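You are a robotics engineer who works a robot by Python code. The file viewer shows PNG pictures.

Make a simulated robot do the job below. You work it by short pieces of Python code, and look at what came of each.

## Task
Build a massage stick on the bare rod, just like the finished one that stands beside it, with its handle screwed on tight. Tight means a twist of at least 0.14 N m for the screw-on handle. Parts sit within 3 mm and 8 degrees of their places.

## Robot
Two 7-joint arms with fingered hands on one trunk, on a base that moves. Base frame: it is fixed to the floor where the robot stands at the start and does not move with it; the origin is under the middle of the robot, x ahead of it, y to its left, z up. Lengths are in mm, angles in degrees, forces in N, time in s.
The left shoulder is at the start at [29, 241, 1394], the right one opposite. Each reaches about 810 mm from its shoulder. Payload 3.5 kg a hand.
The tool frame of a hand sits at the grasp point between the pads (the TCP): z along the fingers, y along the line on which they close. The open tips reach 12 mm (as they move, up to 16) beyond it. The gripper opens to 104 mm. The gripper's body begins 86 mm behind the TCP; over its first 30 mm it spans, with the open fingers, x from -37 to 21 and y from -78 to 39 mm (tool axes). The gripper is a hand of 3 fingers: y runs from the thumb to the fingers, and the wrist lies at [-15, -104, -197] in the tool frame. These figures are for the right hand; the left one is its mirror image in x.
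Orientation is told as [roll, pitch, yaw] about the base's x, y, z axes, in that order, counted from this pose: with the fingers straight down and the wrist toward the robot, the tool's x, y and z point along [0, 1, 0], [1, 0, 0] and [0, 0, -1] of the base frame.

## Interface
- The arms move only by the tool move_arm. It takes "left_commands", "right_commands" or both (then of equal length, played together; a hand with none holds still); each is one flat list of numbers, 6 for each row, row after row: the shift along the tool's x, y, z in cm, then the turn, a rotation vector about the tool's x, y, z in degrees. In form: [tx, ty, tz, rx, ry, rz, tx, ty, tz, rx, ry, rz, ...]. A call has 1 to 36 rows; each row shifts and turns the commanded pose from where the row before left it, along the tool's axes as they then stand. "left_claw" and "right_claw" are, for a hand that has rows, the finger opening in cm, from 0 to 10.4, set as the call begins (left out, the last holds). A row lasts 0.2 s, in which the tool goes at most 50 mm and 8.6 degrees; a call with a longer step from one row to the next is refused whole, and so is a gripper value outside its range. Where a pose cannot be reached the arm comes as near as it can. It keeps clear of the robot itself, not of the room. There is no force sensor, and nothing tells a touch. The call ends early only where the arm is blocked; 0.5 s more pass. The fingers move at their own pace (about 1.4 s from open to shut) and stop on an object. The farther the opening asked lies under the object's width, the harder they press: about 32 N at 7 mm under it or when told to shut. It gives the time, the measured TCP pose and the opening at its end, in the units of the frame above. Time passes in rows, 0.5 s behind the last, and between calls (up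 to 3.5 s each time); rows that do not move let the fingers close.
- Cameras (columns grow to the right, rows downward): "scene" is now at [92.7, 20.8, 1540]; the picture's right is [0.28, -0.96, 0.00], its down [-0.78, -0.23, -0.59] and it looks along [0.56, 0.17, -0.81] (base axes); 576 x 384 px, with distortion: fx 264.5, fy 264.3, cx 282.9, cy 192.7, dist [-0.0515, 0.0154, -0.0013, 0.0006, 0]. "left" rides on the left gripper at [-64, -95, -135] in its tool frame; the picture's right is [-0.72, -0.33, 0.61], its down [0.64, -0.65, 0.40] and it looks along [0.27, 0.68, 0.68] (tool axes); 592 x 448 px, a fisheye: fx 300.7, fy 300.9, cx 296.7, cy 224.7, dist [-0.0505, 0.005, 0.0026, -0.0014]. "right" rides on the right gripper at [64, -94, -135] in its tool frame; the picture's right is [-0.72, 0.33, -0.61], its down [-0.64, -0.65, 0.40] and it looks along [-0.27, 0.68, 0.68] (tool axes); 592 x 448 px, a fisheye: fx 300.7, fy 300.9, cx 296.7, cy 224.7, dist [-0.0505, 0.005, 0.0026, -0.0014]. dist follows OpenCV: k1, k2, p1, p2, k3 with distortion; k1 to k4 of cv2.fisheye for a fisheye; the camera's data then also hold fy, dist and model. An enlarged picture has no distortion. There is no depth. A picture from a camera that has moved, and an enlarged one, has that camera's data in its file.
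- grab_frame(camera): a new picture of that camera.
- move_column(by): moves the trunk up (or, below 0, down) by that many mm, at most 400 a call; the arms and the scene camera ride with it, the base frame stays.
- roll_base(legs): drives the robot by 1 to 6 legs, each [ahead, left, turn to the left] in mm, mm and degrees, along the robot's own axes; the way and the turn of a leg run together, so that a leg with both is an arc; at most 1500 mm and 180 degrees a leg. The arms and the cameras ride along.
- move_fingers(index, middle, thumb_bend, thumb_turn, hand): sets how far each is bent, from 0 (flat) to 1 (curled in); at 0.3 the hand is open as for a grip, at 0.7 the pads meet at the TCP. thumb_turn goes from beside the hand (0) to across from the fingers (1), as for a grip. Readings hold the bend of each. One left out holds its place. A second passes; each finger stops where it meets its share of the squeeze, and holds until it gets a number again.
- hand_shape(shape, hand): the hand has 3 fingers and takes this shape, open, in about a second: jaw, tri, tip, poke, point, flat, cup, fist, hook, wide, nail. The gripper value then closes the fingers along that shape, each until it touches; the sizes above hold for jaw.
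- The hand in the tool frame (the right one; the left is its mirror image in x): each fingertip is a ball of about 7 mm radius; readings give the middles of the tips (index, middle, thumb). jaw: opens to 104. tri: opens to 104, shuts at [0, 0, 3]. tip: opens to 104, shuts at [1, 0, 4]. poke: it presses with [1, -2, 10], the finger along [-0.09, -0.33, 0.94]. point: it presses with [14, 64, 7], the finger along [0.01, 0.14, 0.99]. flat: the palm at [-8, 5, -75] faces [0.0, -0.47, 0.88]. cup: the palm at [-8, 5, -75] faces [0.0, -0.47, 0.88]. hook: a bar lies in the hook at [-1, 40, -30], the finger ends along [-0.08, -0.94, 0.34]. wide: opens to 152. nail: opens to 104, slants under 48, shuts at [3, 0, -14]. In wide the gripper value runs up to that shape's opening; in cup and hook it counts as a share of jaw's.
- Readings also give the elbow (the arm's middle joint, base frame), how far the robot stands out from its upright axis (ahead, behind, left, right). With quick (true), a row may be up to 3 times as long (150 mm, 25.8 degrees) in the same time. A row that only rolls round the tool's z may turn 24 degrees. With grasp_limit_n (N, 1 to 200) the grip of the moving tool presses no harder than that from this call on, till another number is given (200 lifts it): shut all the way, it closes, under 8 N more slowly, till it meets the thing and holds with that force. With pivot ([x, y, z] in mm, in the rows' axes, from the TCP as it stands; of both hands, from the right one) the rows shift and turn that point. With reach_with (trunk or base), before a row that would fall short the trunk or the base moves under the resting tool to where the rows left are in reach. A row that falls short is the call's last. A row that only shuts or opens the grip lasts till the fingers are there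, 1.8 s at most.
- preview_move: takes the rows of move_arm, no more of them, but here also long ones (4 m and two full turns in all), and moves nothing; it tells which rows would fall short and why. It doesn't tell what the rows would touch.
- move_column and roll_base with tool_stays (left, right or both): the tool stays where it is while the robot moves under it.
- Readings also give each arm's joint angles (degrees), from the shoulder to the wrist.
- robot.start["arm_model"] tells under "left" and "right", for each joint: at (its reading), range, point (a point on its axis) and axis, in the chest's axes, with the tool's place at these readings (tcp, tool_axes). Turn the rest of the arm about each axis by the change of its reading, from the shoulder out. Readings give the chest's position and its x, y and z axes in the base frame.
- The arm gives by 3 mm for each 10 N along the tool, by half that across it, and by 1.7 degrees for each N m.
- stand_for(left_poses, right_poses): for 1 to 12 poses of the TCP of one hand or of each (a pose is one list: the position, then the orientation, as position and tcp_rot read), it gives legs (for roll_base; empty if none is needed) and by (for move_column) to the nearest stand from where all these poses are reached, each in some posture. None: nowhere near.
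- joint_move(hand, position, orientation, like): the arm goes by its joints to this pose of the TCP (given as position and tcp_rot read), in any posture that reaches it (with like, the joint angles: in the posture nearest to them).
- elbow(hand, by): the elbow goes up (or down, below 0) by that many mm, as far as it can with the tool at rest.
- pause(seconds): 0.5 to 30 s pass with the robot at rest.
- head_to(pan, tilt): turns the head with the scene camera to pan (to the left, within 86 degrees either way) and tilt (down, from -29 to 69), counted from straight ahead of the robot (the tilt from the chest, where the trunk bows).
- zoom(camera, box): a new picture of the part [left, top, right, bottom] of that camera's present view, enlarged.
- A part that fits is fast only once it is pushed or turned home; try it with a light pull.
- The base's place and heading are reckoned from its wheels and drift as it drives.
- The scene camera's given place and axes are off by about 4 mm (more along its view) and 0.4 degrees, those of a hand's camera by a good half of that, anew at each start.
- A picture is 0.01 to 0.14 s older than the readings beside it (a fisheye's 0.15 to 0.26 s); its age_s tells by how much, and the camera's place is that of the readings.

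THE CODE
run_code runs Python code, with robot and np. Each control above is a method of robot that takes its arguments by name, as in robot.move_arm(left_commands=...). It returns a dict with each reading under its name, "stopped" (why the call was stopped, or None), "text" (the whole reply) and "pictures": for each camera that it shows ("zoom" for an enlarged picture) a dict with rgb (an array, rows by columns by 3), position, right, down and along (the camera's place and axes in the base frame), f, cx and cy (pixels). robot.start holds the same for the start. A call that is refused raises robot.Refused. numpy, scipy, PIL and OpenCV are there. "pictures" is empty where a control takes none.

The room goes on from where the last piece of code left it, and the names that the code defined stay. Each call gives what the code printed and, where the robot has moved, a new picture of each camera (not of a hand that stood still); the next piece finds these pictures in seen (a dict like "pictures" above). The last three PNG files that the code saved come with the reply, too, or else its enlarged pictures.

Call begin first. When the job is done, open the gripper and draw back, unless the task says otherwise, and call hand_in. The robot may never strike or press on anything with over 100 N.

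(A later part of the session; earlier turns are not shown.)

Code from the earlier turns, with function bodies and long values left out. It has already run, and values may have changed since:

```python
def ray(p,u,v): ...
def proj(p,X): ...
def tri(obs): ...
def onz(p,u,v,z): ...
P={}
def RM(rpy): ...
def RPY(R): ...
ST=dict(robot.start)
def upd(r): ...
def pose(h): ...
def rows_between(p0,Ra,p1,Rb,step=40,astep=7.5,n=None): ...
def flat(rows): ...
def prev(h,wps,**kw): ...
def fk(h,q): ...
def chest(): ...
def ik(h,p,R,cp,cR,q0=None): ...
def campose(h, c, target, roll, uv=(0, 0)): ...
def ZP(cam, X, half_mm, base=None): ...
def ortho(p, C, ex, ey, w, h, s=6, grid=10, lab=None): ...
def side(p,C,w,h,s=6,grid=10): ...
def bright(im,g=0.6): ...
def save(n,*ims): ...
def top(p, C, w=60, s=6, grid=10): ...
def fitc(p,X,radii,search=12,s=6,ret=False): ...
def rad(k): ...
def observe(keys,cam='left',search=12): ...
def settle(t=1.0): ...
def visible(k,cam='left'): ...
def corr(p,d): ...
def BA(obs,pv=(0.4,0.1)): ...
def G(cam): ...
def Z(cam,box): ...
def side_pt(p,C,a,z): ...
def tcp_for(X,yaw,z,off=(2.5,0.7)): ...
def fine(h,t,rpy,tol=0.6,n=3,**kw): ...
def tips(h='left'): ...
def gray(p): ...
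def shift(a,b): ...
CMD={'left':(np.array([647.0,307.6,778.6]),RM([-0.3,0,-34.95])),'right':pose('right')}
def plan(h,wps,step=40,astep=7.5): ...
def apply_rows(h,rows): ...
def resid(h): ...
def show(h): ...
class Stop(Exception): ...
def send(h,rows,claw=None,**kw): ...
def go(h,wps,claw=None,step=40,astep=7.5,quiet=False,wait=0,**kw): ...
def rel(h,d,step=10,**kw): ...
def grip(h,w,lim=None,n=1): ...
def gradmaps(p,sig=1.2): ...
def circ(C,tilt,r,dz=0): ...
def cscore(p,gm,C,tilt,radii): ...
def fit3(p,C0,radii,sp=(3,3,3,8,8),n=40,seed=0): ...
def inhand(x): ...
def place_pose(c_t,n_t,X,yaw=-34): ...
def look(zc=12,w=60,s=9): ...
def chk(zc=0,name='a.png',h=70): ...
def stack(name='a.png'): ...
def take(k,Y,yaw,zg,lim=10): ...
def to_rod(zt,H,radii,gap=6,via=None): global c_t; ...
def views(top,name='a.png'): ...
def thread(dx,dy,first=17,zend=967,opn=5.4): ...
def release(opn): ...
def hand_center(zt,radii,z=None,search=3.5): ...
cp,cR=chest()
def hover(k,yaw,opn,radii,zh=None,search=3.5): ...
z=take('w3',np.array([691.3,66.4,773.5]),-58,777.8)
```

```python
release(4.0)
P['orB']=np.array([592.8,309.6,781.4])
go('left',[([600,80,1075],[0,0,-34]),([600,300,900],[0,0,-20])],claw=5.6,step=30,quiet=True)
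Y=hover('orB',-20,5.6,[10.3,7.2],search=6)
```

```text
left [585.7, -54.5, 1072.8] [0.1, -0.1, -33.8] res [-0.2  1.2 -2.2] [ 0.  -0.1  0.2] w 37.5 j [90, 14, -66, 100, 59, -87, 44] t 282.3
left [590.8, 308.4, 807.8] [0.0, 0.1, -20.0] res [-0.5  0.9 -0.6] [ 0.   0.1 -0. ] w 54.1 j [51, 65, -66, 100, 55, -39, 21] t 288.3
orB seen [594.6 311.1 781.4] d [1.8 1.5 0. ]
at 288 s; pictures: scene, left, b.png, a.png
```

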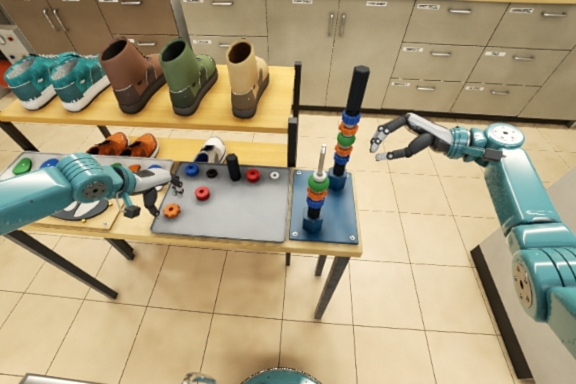

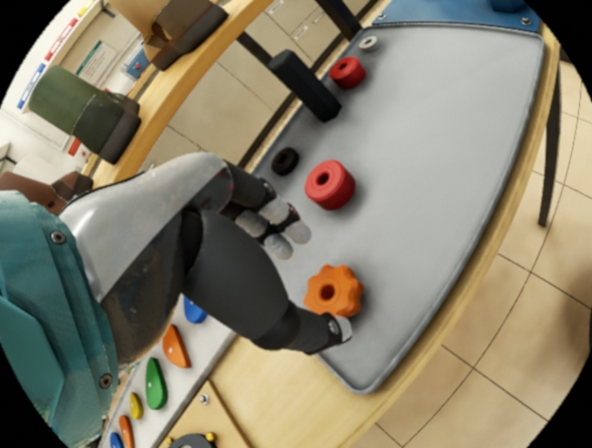

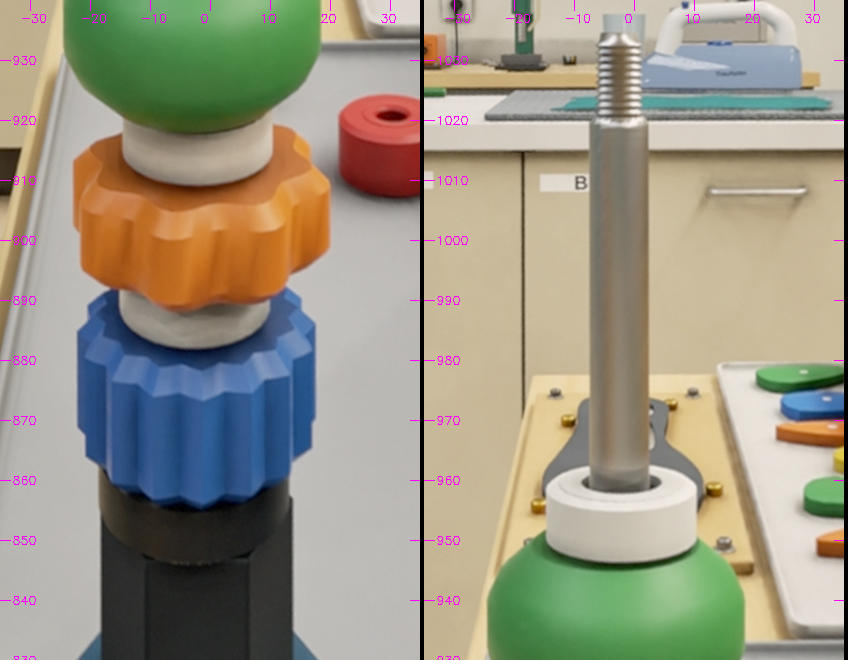

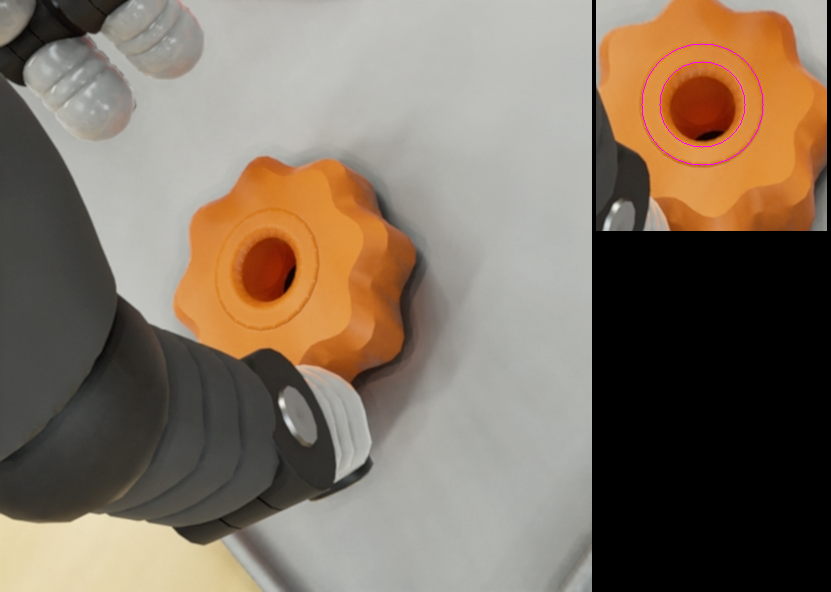

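```python
z=take('orB',np.array([594.5,310.2,781.4]),-20,779.5);save('b.png',z['rgb'])
if ST['left_width']>28: to_rod(-3.3,17,[10.3,7.2],via=[([600,230,950],None)])
```

```text
left [591.5, 309.8, 777.4] [0.0, 0.1, -20.0] res [-1.5  1.7 -2.1] [ 0.   0.1 -0. ] w 54.1 j [48, 62, -66, 95, 54, -36, 20] t 290.5
left [591.5, 310.0, 777.4] [0.0, 0.1, -20.0] res [-1.5  1.9 -2.1] [ 0.   0.1 -0. ] w 34.9 j [48, 62, -66, 95, 54, -36, 20] t 292.6
[[-6.3, 22.7, 4.0], [11.3, 24.0, 3.7], [-1.3, -27.0, 3.6]]
left [592.9, 310.5, 801.8] [0.0, 0.1, -20.0] res [-0.1  2.4 -1.7] [ 0.   0.1 -0. ] w 34.1 j [50, 64, -65, 98, 55, -39, 20] t 294.6
[[-6.3, 22.7, 4.0], [11.3, 24.0, 3.7], [-0.8, -25.9, 2.9]]
in hand [ 1.7 -0.8 -3.3]
left [587.7, -54.2, 1050.1] [0.2, 0.0, -33.8] res [-0.3  1.5 -1.6] [ 0.2 -0.1  0.2] w 34.1 j [88, 14, -68, 100, 56, -85, 44] t 300.3
at 300 s; pictures: scene, left, b.png, a.png
```

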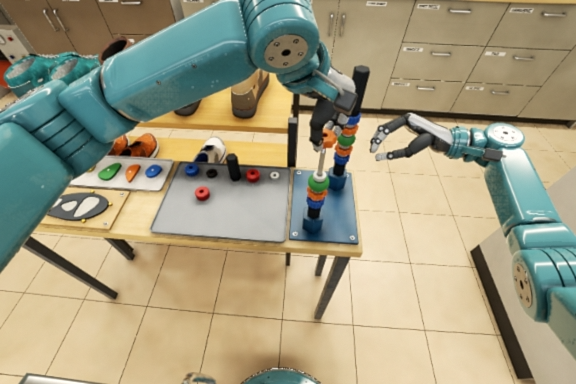

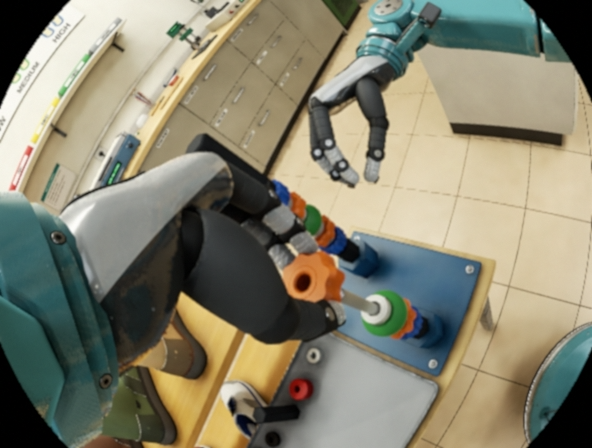

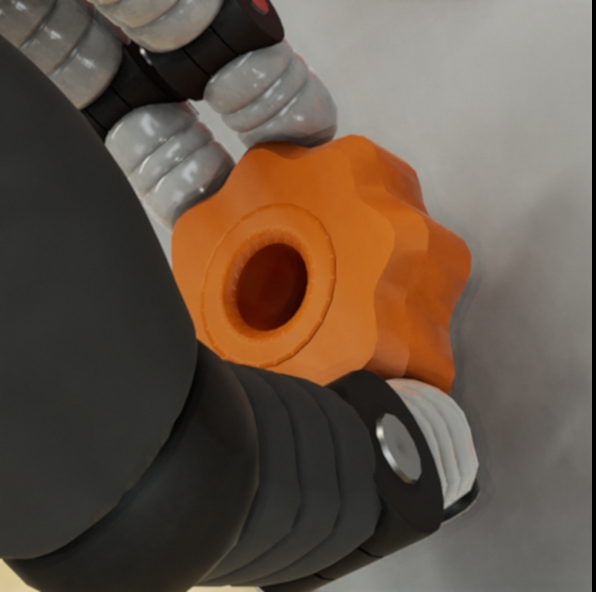

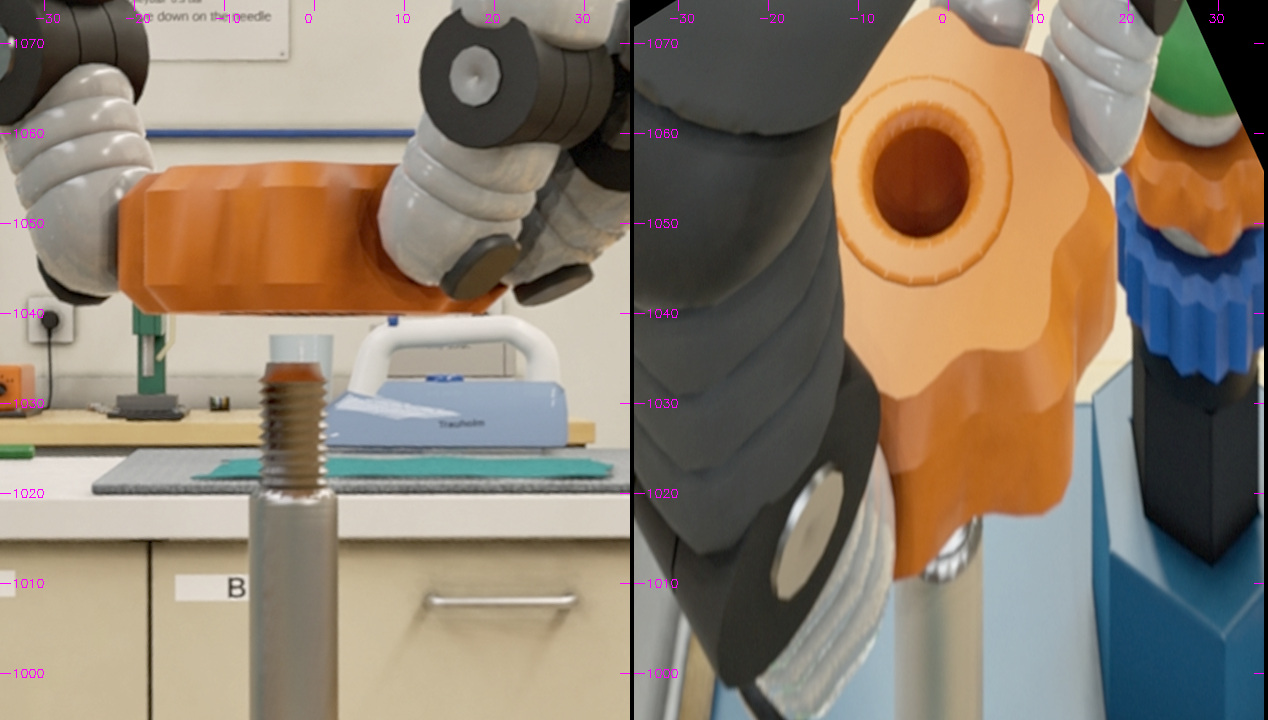

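```python
print(CMD['left'][0]);ok=thread(-2.3,-2.0,first=16,zend=973.5)
```

```text
[ 588.   -55.7 1051.7]
left [585.7, -57.0, 1032.6] [0.1, 0.0, -34.0] res [ 0.   0.7 -3.1] [ 0.1 -0.1  0. ] w 33.8 j [86, 15, -69, 101, 55, -84, 45] t 302.5
left [584.7, -56.9, 1021.3] [0.1, 0.0, -34.0] res [-1.   0.8 -2.4] [ 0.1 -0.1  0. ] w 33.8 j [85, 15, -70, 101, 53, -83, 45] t 304.0
left [586.3, -57.5, 1010.5] [0.1, 0.0, -34.0] res [ 0.6  0.2 -1.2] [ 0.1 -0.1  0. ] w 34.5 j [83, 15, -70, 101, 52, -82, 45] t 305.4
left [585.9, -57.6, 971.1] [0.1, 0.0, -33.8] res [ 0.2  0.1 -2.4] [ 0.1 -0.1  0.2] w 34.5 j [79, 16, -73, 101, 48, -79, 46] t 307.4
at 307 s; pictures: scene, left, a.png
```

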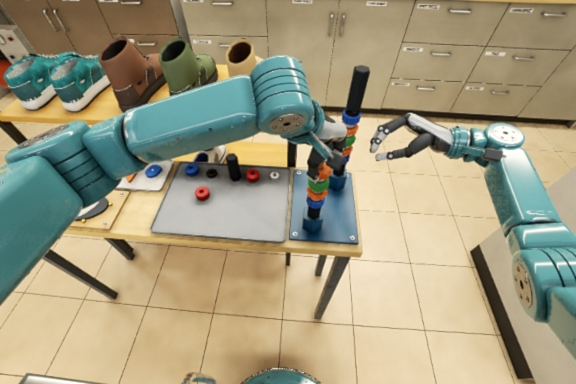

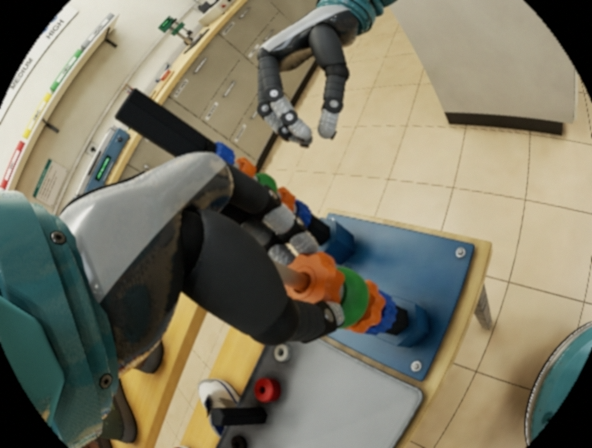

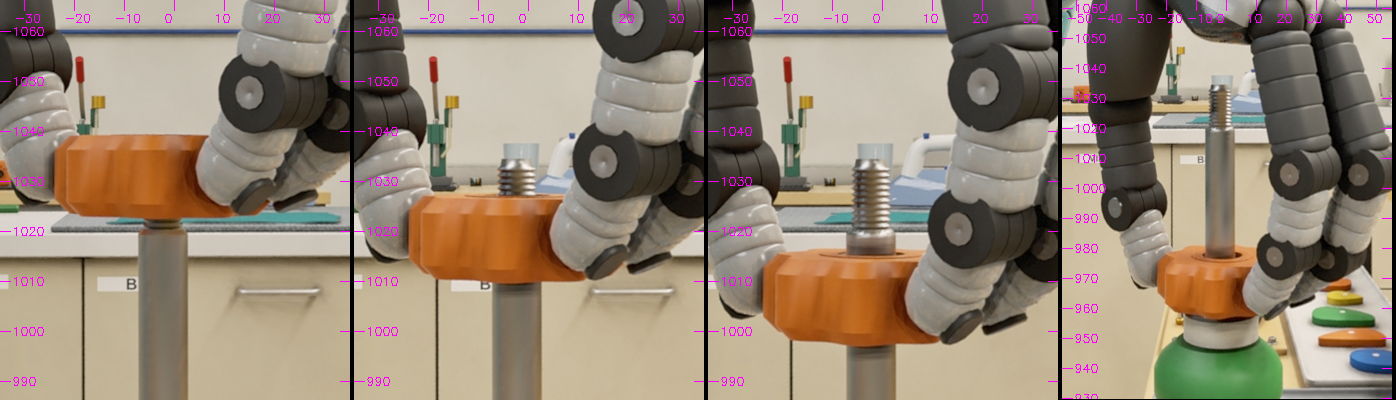

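```python
release(5.8)
go('left',[([600,80,1075],[0,0,-20]),([600,170,930],[0,0,-5])],claw=3.8,step=30,wait=1.0)
A1=G('left');Za=Z('left',[230,30,430,230])
go('left',[([620,330,900],[0,0,0])],step=30,wait=1.0)
A2=G('left');Zb=Z('left',[230,20,450,240])
Zs=Z('scene',[170,100,320,200])
save('a.png',Za['rgb'],Zb['rgb']);save('c.png',Zs['rgb'])
```

```text
left [586.8, -57.8, 1072.8] [0.1, 0.0, -33.9] res [ 1.1 -0.1 -2.2] [ 0.1 -0.1  0.1] w 56.4 j [90, 13, -66, 99, 58, -87, 44] t 312.0
left [599.2, 169.6, 928.2] [0.1, 0.0, -4.8] res [-0.8 -0.4 -1.8] [ 0.1 -0.   0.2] w 38.1 j [68, 48, -67, 117, 41, -79, 59] t 315.6
left [619.0, 330.4, 897.6] [-0.1, 0.1, -0.1] res [-1.   0.4 -2.4] [-0.1  0.1 -0.1] w 38.1 j [62, 67, -64, 106, 51, -58, 44] t 318.4
at 318 s; pictures: scene, left, b.png, a.png, c.png
```

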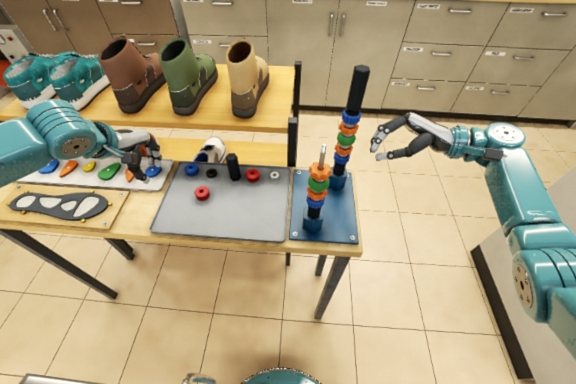

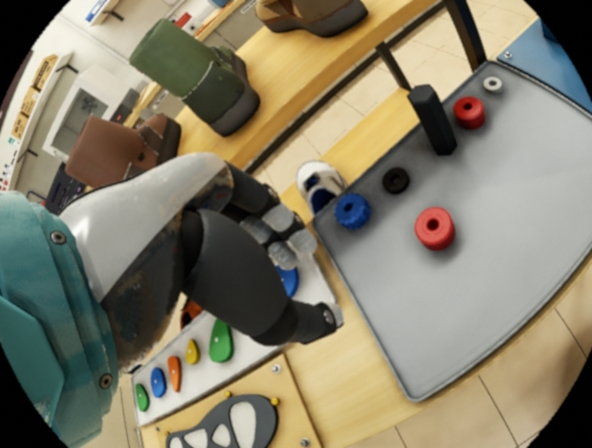

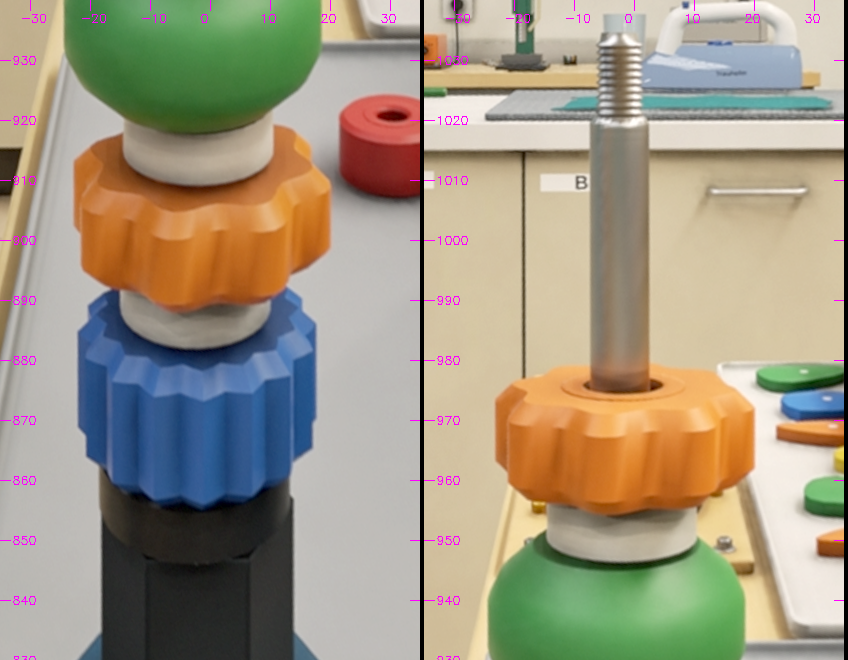

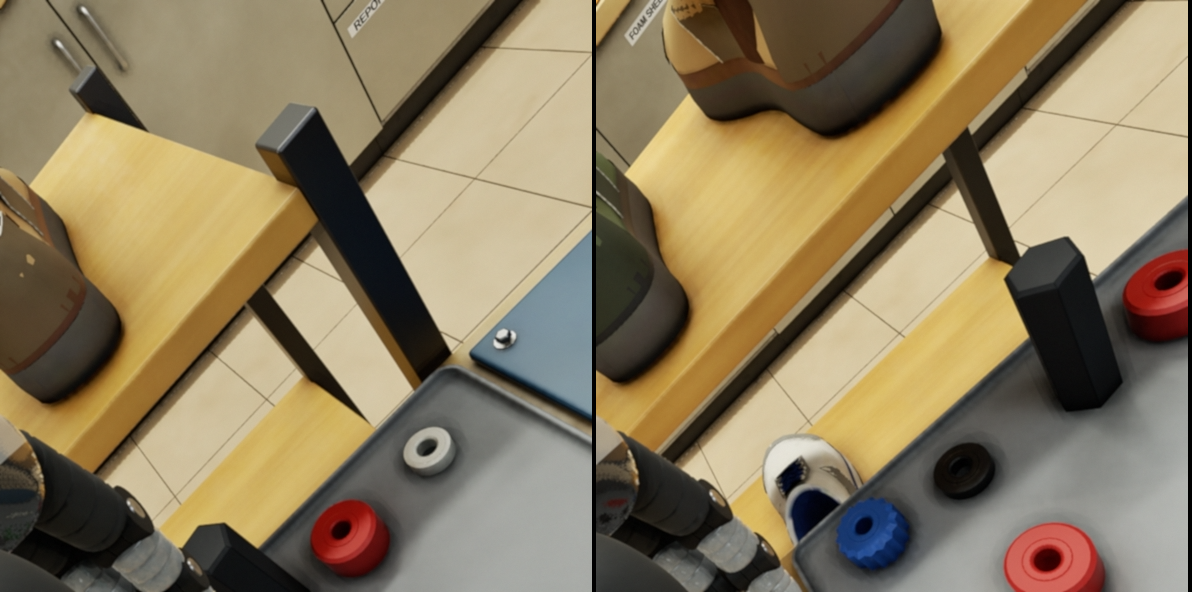

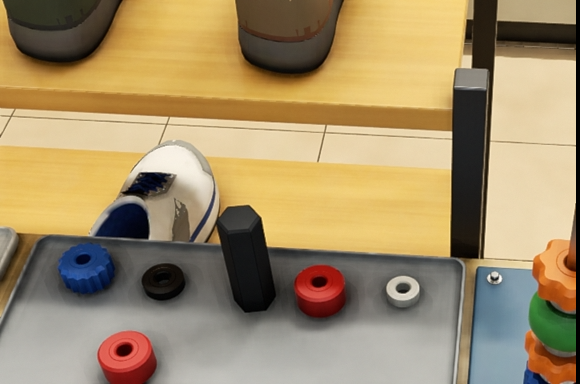

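```python
print('post top',tri([(Za,286,128),(Zs,472,79)]))
print('post top near-left corner',tri([(Za,276,153),(Zs,454,87)]))
print('shelf top edge at post',tri([(Za,297,187),(Zs,452,110)]))
print('shelf bottom edge at post',tri([(Za,318,222),(Zs,451,131)]))
print('rim',onz(Za,372,430,769),onz(Za,440,372,769),onz(Zb,870-596,482,769))
print('handle top',tri([(Zb,1043-596,263),(Zs,241,218)]))
for k in('w4','blueB','blkB'): print(k,P[k])
print(onz(Zb,962-596,465,774),onz(Zb,872-596,525,787),onz(Za,427,448,773.5))
```

```text
post top (array([806.6,  12. , 916.1]), [2.1, 2.1])
post top near-left corner (array([796.8,  23.9, 916.5]), [2.4, 2.4])
shelf top edge at post (array([794.2,  24.8, 899.3]), [2.7, 2.7])
shelf bottom edge at post (array([796.4,  25. , 878.5]), [2.0, 2.0])
rim [782.9  66.7 769. ] [777.7  19.6 769. ] [776.4 284.2 769. ]
handle top (array([728.8, 167. , 846.4]), [2.0, 2.0])
w4 [743.   56.2 773.2]
blueB [739.3 301.7 786.8]
blkB [732.7 241.1 777. ]
[735.2 239.9 774. ] [733.3 296.9 787. ] [740.7  57.7 773.5]
at 318 s; pictures: none, as the robot has not moved
```

```python
zb=ZP('left',[740,290,770],70)
go('left',[([620,200,920],[0,0,-10]),([640,90,900],[0,0,-10]),([660,75,830],[0,0,-10])],step=30,wait=1.0)
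za=ZP('left',[755,50,770],60)
print(fitc(za,P['w4'],[12.4,7],3.5),fitc(zb,P['blueB'],[10.3,7.2],8),fitc(zb,[735,240,774],[15.8,10.2,7],5))
save('a.png',bright(top(za,[755,50,769],100,6),.7),bright(top(zb,[745,280,769],130,5),.7))
```

```text
left [660.1, 76.1, 827.4] [0.1, 0.1, -10.1] res [ 0.1  1.1 -2.6] [ 0.1  0.1 -0.1] w 38.1 j [65, 27, -74, 89, 32, -65, 55] t 322.1
[742.7  55.4 773.2] [738.8 301.3 786.8] [735.  241.2 774. ]
at 322 s; pictures: scene, left, a.png
```

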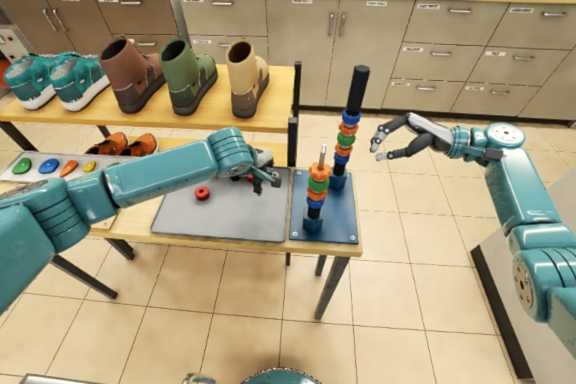

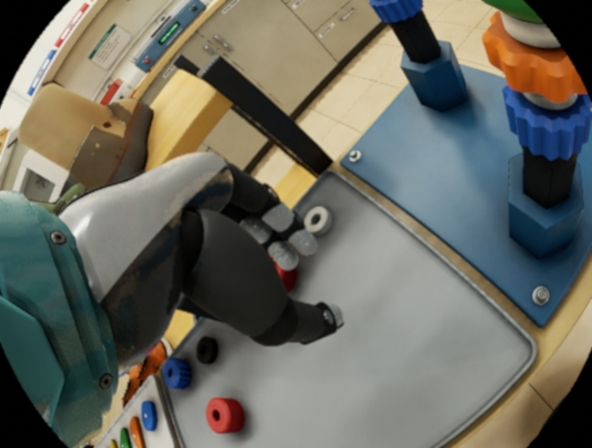

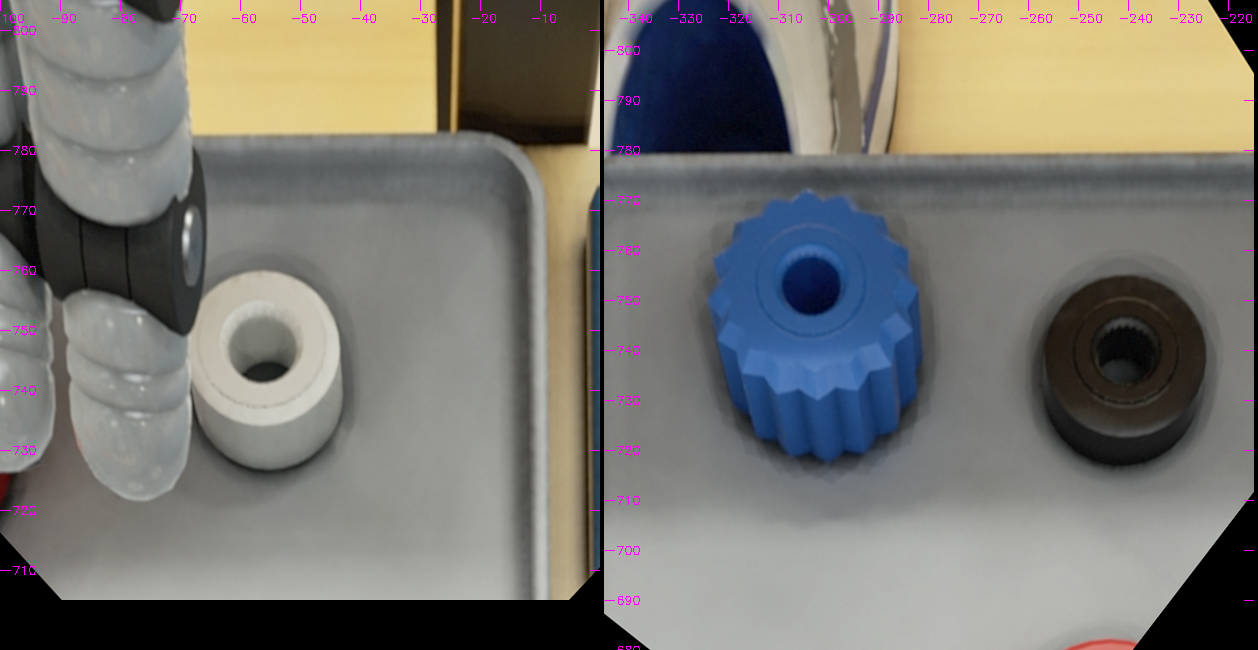

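```python
P['w4']=np.array([742.9,55.8,773.5])
t=tcp_for(P['w4']+[-2,-0.8,0],-10,797)
go('left',[([695,55,803],[0,0,-10],15),(t,None,8)],claw=3.5,wait=1.0);print(ST['left_fingertips'])
z=ZP('left',P['w4'],50);Y,im=fitc(z,P['w4'],[12.5,7],3.5,ret=True);print(Y)
zr=ZP('right',[770,50,840],90)
save('a.png',bright(z['rgb'],.8),bright(im,.8));save('b.png',zr['rgb'])
```

```text
left [739.8, 53.6, 796.1] [0.1, 0.1, -10.1] res [ 0.   0.9 -0.9] [ 0.1  0.1 -0.1] w 37.3 j [68, 10, -73, 53, 37, -51, 41] t 325.6
[[-5.6, 25.0, 4.0], [11.1, 24.3, 4.1], [-0.1, -26.2, 3.0]]
[742.5  56.  773.5]
at 326 s; pictures: scene, left, a.png, b.png
```

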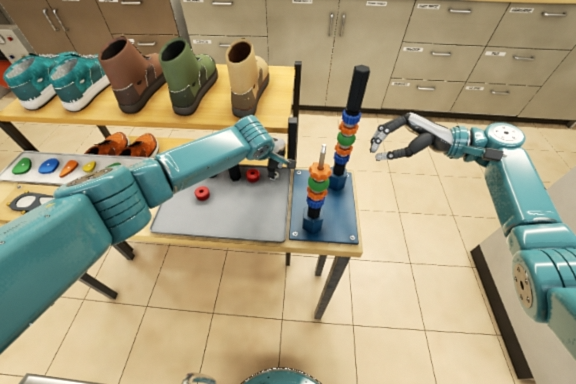

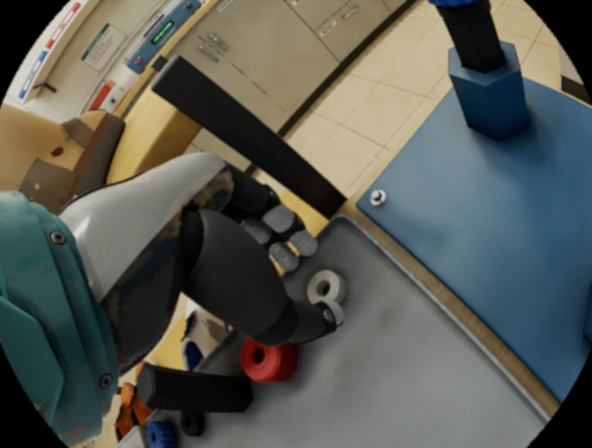

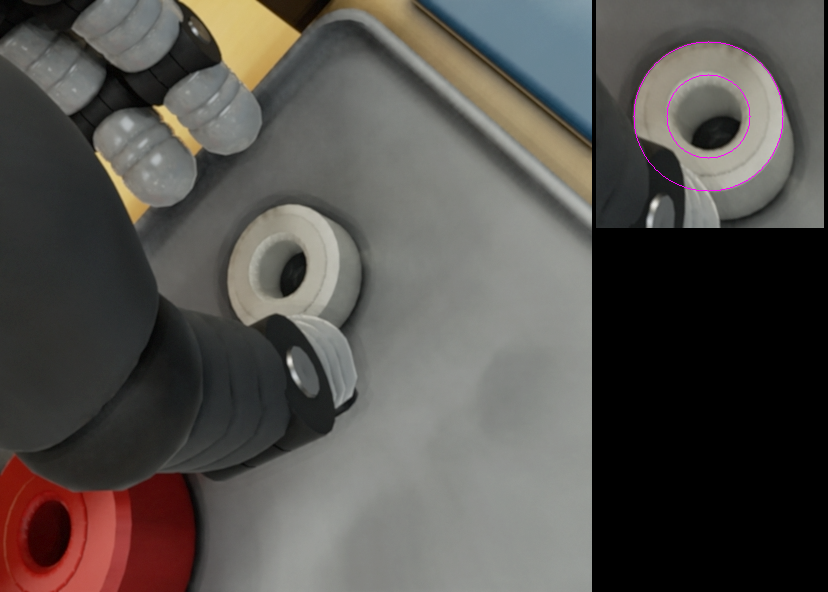

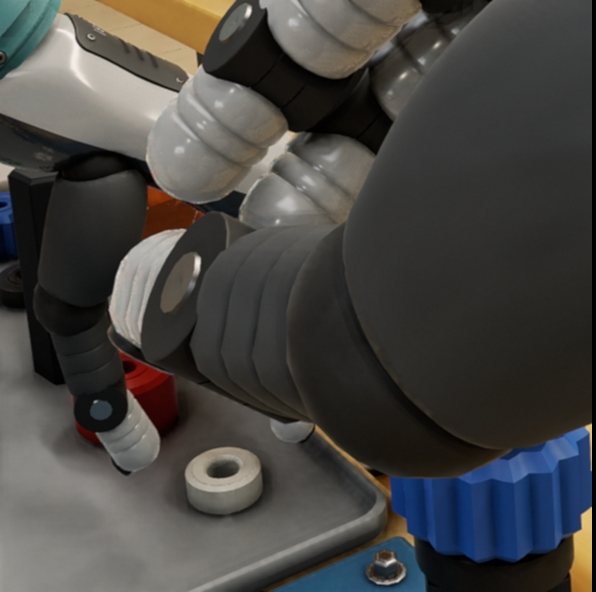

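```python
def take(k,Y,yaw,zg,lim=10,lift=24):
    go('left',[(tcp_for(Y,yaw,zg+6),[0,0,yaw],7),(tcp_for(Y,yaw,zg),None,3)],wait=0.5)
    grip('left',0,lim);settle(0.8);show('left');print(ST['left_fingertips'])
    rel('left',[0,0,lift],step=6,wait=0.8);print(ST['left_fingertips'])
    z=ZP('left',pose('left')[0],35);save('a.png',bright(z['rgb'],.8));return z
z=take('w4',P['w4']+[-1.8,-0.6,0],-10,777.8,lift=16);save('b.png',bright(z['rgb'],.8))
if ST['left_width']>12:
    go('left',[([690,60,805],None,10),([660,75,840],None,20)],wait=0.6)
    to_rod(1.5,10,[12.4,7],via=[([640,85,940],None)])
```

```text
left [740.7, 53.6, 776.1] [0.1, 0.1, -10.2] res [ 0.7  0.7 -1.7] [ 0.1  0.1 -0.2] w 37.3 j [67, 8, -73, 48, 36, -47, 40] t 327.1
left [740.8, 53.7, 776.3] [0.2, 0.1, -10.1] res [ 0.8  0.8 -1.5] [ 0.2  0.1 -0.1] w 16.1 j [67, 8, -73, 48, 36, -48, 40] t 329.2
[[-6.6, 11.4, 3.2], [12.1, 14.4, 4.3], [-1.0, -18.3, 2.8]]
left [739.6, 54.2, 790.7] [0.1, 0.1, -10.1] res [-0.4  1.3 -3.1] [ 0.1  0.1 -0.1] w 14.0 j [68, 10, -73, 52, 36, -50, 40] t 331.1
[[-5.3, 9.4, 3.3], [11.2, 16.0, 4.5], [-0.4, -16.5, 2.6]]
left [660.9, 76.4, 838.6] [0.1, 0.1, -10.1] res [ 0.9  1.4 -1.4] [ 0.1  0.1 -0.1] w 15.2 j [66, 27, -74, 90, 33, -66, 55] t 334.1
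in hand [1.8 1.5 1.5]
left [585.4, -54.0, 1046.6] [-0.2, 0.2, -33.8] res [-0.7  0.6 -2.9] [-0.1  0.3  0.2] w 0.0 j [87, 15, -67, 100, 56, -85, 45] t 339.0
at 339 s; pictures: scene, left, b.png, a.png
```

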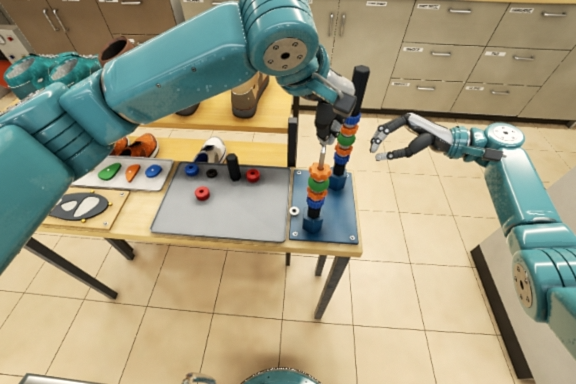

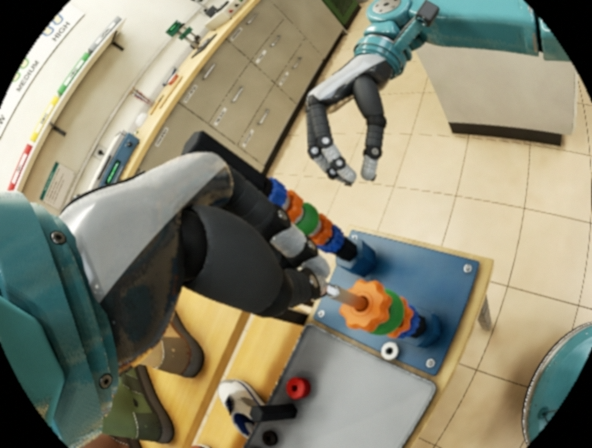

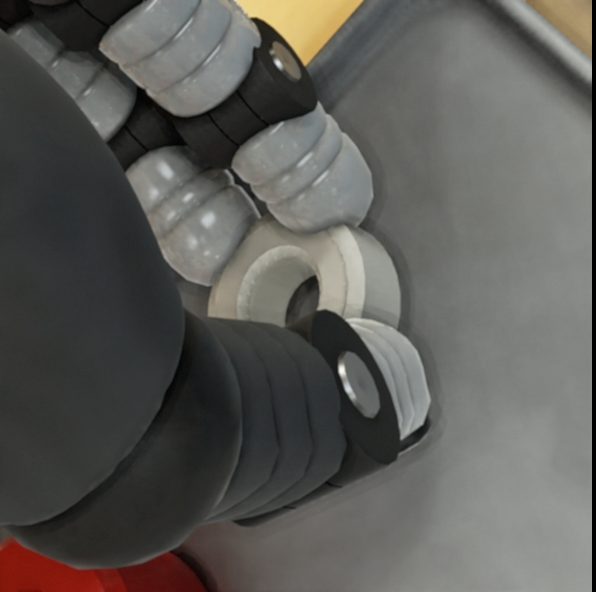

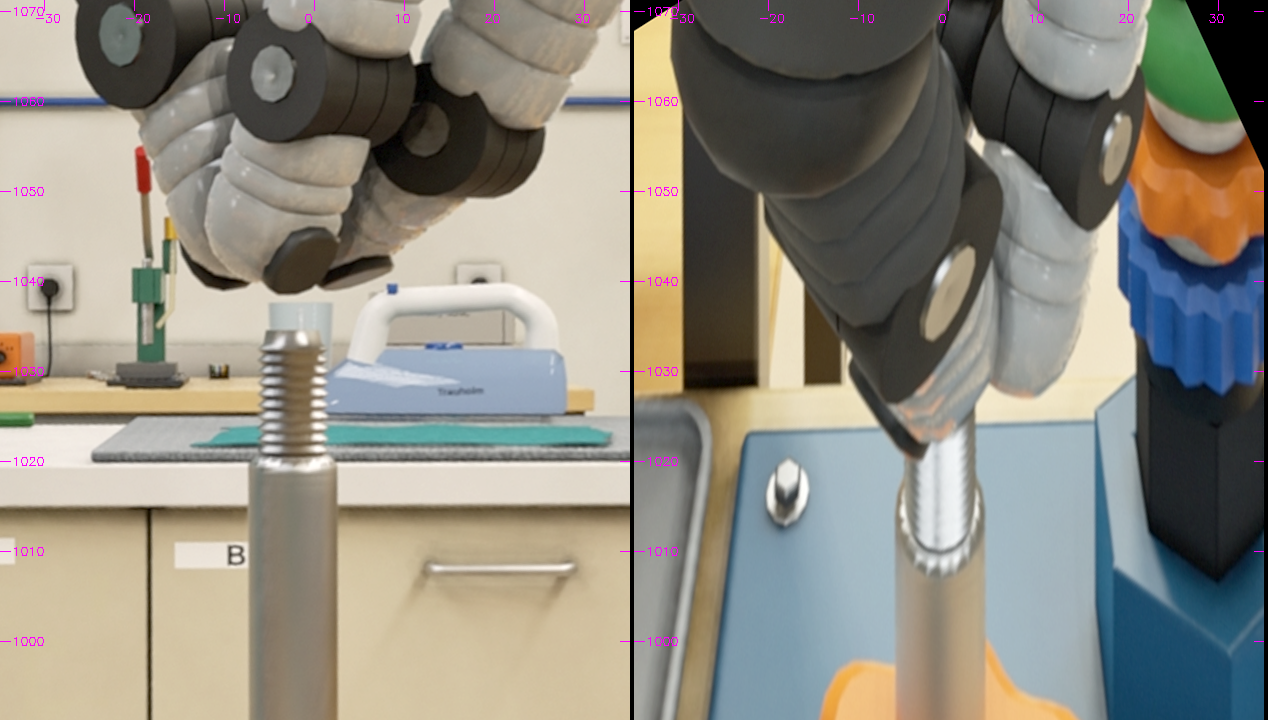

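```python
p=G('left');X=onz(p,390,350,777);print(X)
go('left',[(CMD['left'][0]+[0,0,30],None,15),([610,60,1075],[0,0,-20]),([640,60,920],[0,0,-20])],claw=3.8,step=30,wait=1.0)
za=ZP('left',X,60);Y,im=fitc(za,X,[12.5,7],8,ret=True);print(Y)
zs=ZP('scene',X,40)
save('a.png',top(za,X,100,6),za['rgb']);save('b.png',zs['rgb'],im)
```

```text
[618.7 -10.2 777. ]
left [640.1, 60.0, 918.9] [0.1, -0.1, -20.2] res [ 0.1 -0.  -1.1] [ 0.1 -0.1 -0.2] w 36.5 j [72, 30, -71, 99, 43, -72, 46] t 342.8
[619.9  -8.3 777. ]
at 343 s; pictures: scene, left, a.png, b.png
```

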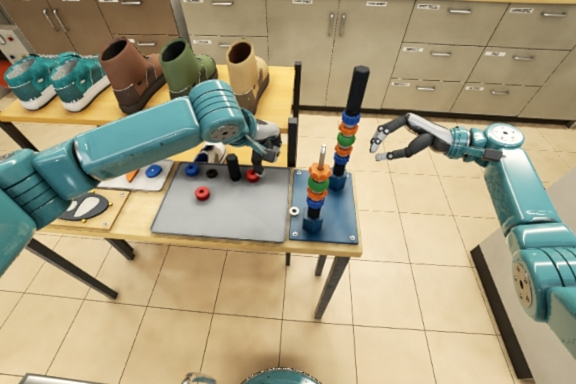

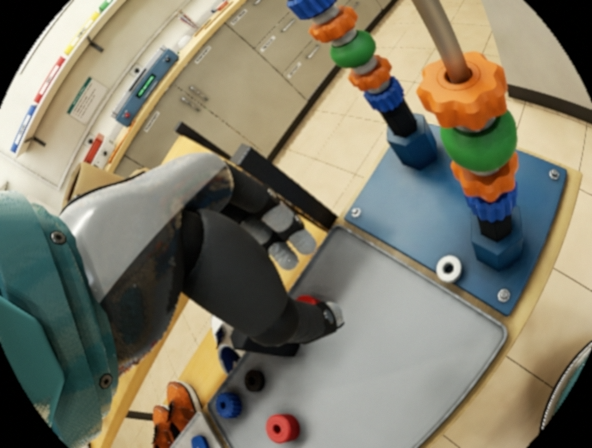

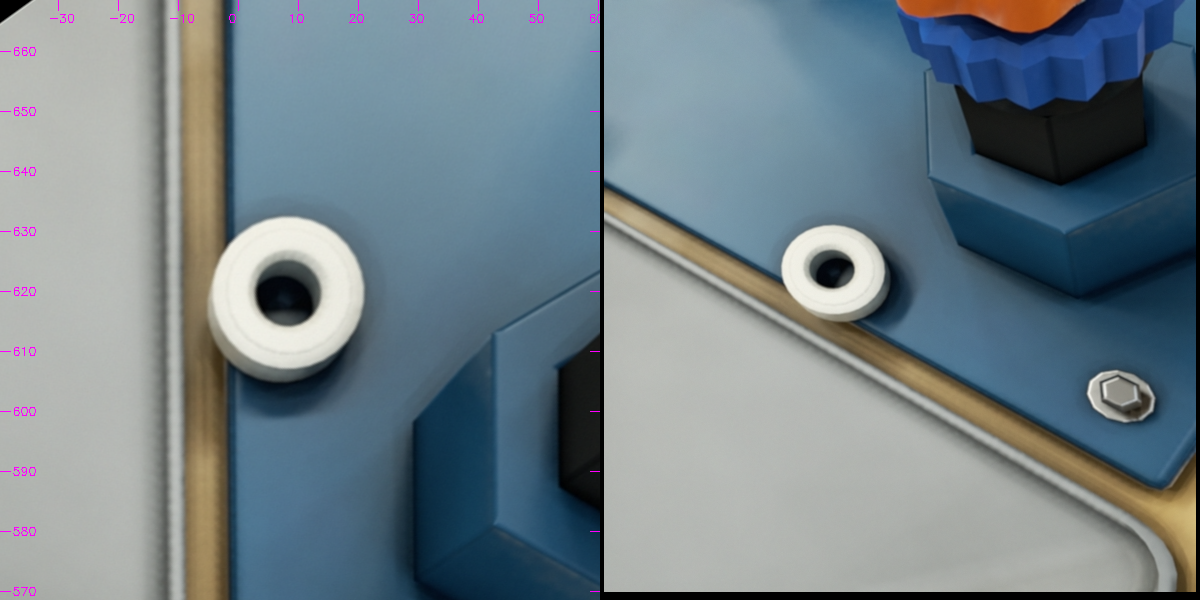

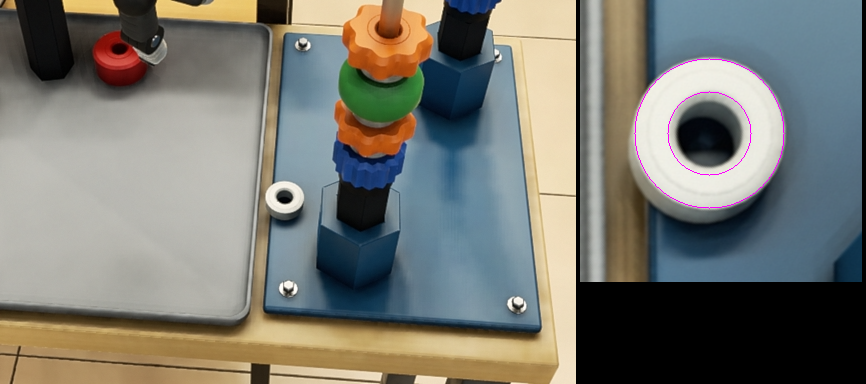

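```python
P['w4']=np.array([619.7,-8.6,777.]);o=[(za,*proj(za,Y))];ims=[]
for pos,rpy in [([620,90,850],[0,0,-70]),([670,40,850],[0,0,-30]),([640,25,830],[0,0,-30])]:
    go('left',[(pos,rpy)],step=25,wait=1.0)
    z=ZP('left',P['w4'],35);Y1,im=fitc(z,P['w4'],[12.5,7],3,ret=True);print(Y1);ims.append(im);o.append((z,*proj(z,Y1)))
print(tri(o));save('a.png',*ims)
```

```text
left [619.7, 90.3, 849.2] [0.0, 0.1, -70.2] res [-0.3  0.3 -0.8] [ 0.1  0.  -0.2] w 36.5 j [69, 35, -73, 83, 85, -54, -32] t 345.7
[619.3  -8.3 777. ]
left [670.6, 41.0, 848.5] [-0.1, 0.2, -30.0] res [ 0.6  1.  -1.5] [0.  0.2 0. ] w 36.5 j [70, 24, -75, 82, 47, -56, 31] t 348.3
[619.1  -7.5 777. ]
left [640.1, 25.3, 827.9] [-0.1, 0.2, -30.0] res [ 0.1  0.3 -2.1] [0.  0.2 0. ] w 36.5 j [66, 24, -76, 88, 41, -57, 37] t 350.1
[620.8  -7.3 777. ]
(array([619.1,  -7.4, 778.7]), [0.7, 0.5, 0.5, 0.8])
at 350 s; pictures: scene, left, a.png
```

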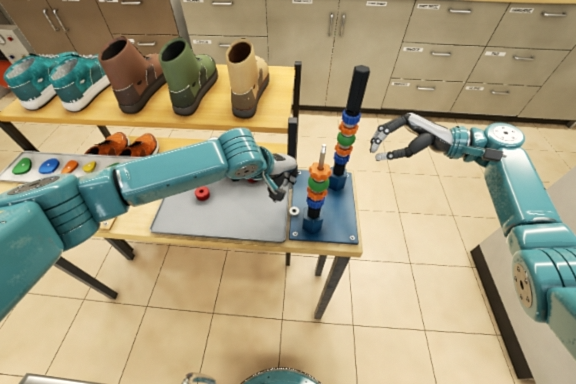

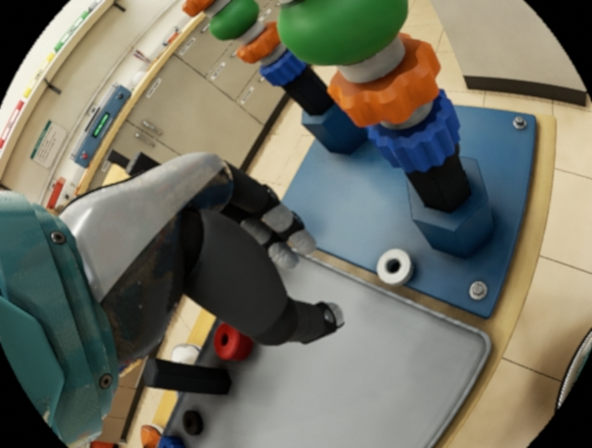

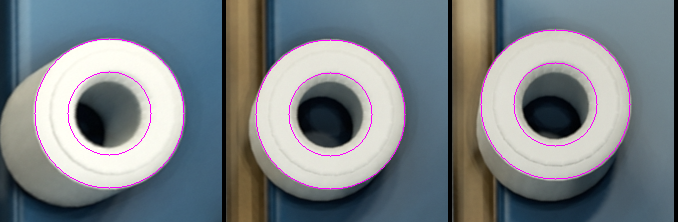

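```python
P['w4']=np.array([619.3,-7.6,778.5])
t=tcp_for(P['w4'],-31,803,off=(2.0,0));R=RM([0,0,-31])
go('left',[(t+R[:,0]*12,R,8)],wait=0.8)
a=G('left')['rgb']
go('left',[(t,R,4)],wait=0.8)
z=ZP('left',P['w4'],45);Y1,im=fitc(z,P['w4'],[12.5,7],3,ret=True);print(Y1)
zs=Z('scene',[250,140,370,220])
save('a.png',z['rgb'],im,zs['rgb'])
```

```text
left [625.0, 1.9, 801.9] [0.1, 0.2, -31.0] res [ 0.5  0.9 -1.1] [ 0.2  0.1 -0. ] w 36.5 j [64, 21, -79, 86, 36, -56, 40] t 352.3
left [618.2, -8.5, 800.9] [0.1, 0.2, -31.0] res [-0.1  0.8 -2.1] [ 0.2  0.1 -0. ] w 36.5 j [64, 20, -79, 86, 35, -57, 41] t 353.9
[618.2  -7.5 778.5]
at 354 s; pictures: scene, left, a.png
```

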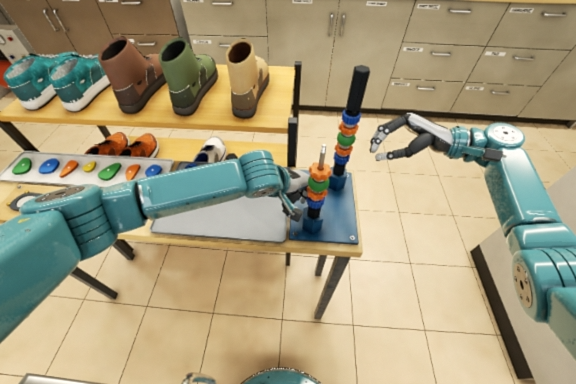

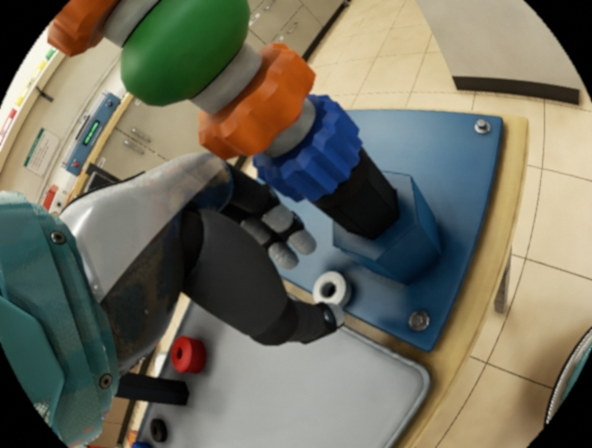

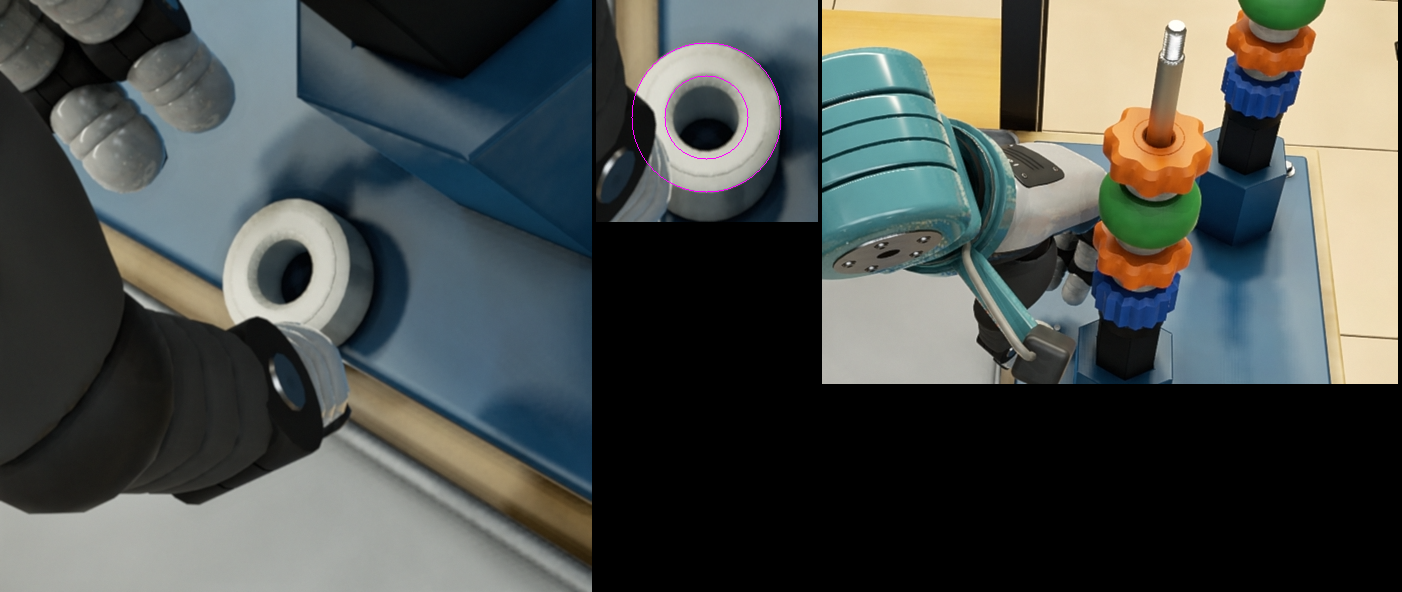

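```python
t=tcp_for([619.0,-8.2,0],-31,786.5,off=(2.0,0))
go('left',[(t,None,5)],wait=0.8)
box=[360,270,460,370]
a=gray(Z('left',box))
for i in range(5):
    rel('left',[0,0,-1.3],wait=0.7,quiet=True);zz=Z('left',box);b=gray(zz);print(CMD['left'][0][2],np.round(shift(a,b).astype(float),1),pose('left')[0],resid('left')[1]);a=b
z=ZP('left',P['w4'],35);save('a.png',z['rgb'],zz['rgb'])
```

```text
left [618.8, -8.7, 785.6] [0.1, 0.2, -31.0] res [ 0.8  1.2 -0.9] [ 0.2  0.1 -0. ] w 36.5 j [62, 19, -79, 84, 34, -55, 41] t 356.1
785.2 [-3.2 -0.9] [618.1  -7.8 784.1] [ 0.2  0.1 -0. ]
783.9000000000001 [-3.2 -0.7] [617.2  -9.1 783.2] [ 0.2  0.1 -0. ]
782.6000000000001 [-3.3 -0.5] [618.2  -8.6 781.2] [ 0.2  0.1 -0. ]
781.3000000000002 [-0.4  1.2] [618.1  -8.7 781.1] [ 0.2  0.2 -0. ]
780.0000000000002 [3.6 8.3] [619.4  -9.6 782. ] [ 0.2  0.2 -0. ]
at 362 s; pictures: scene, left, a.png
```

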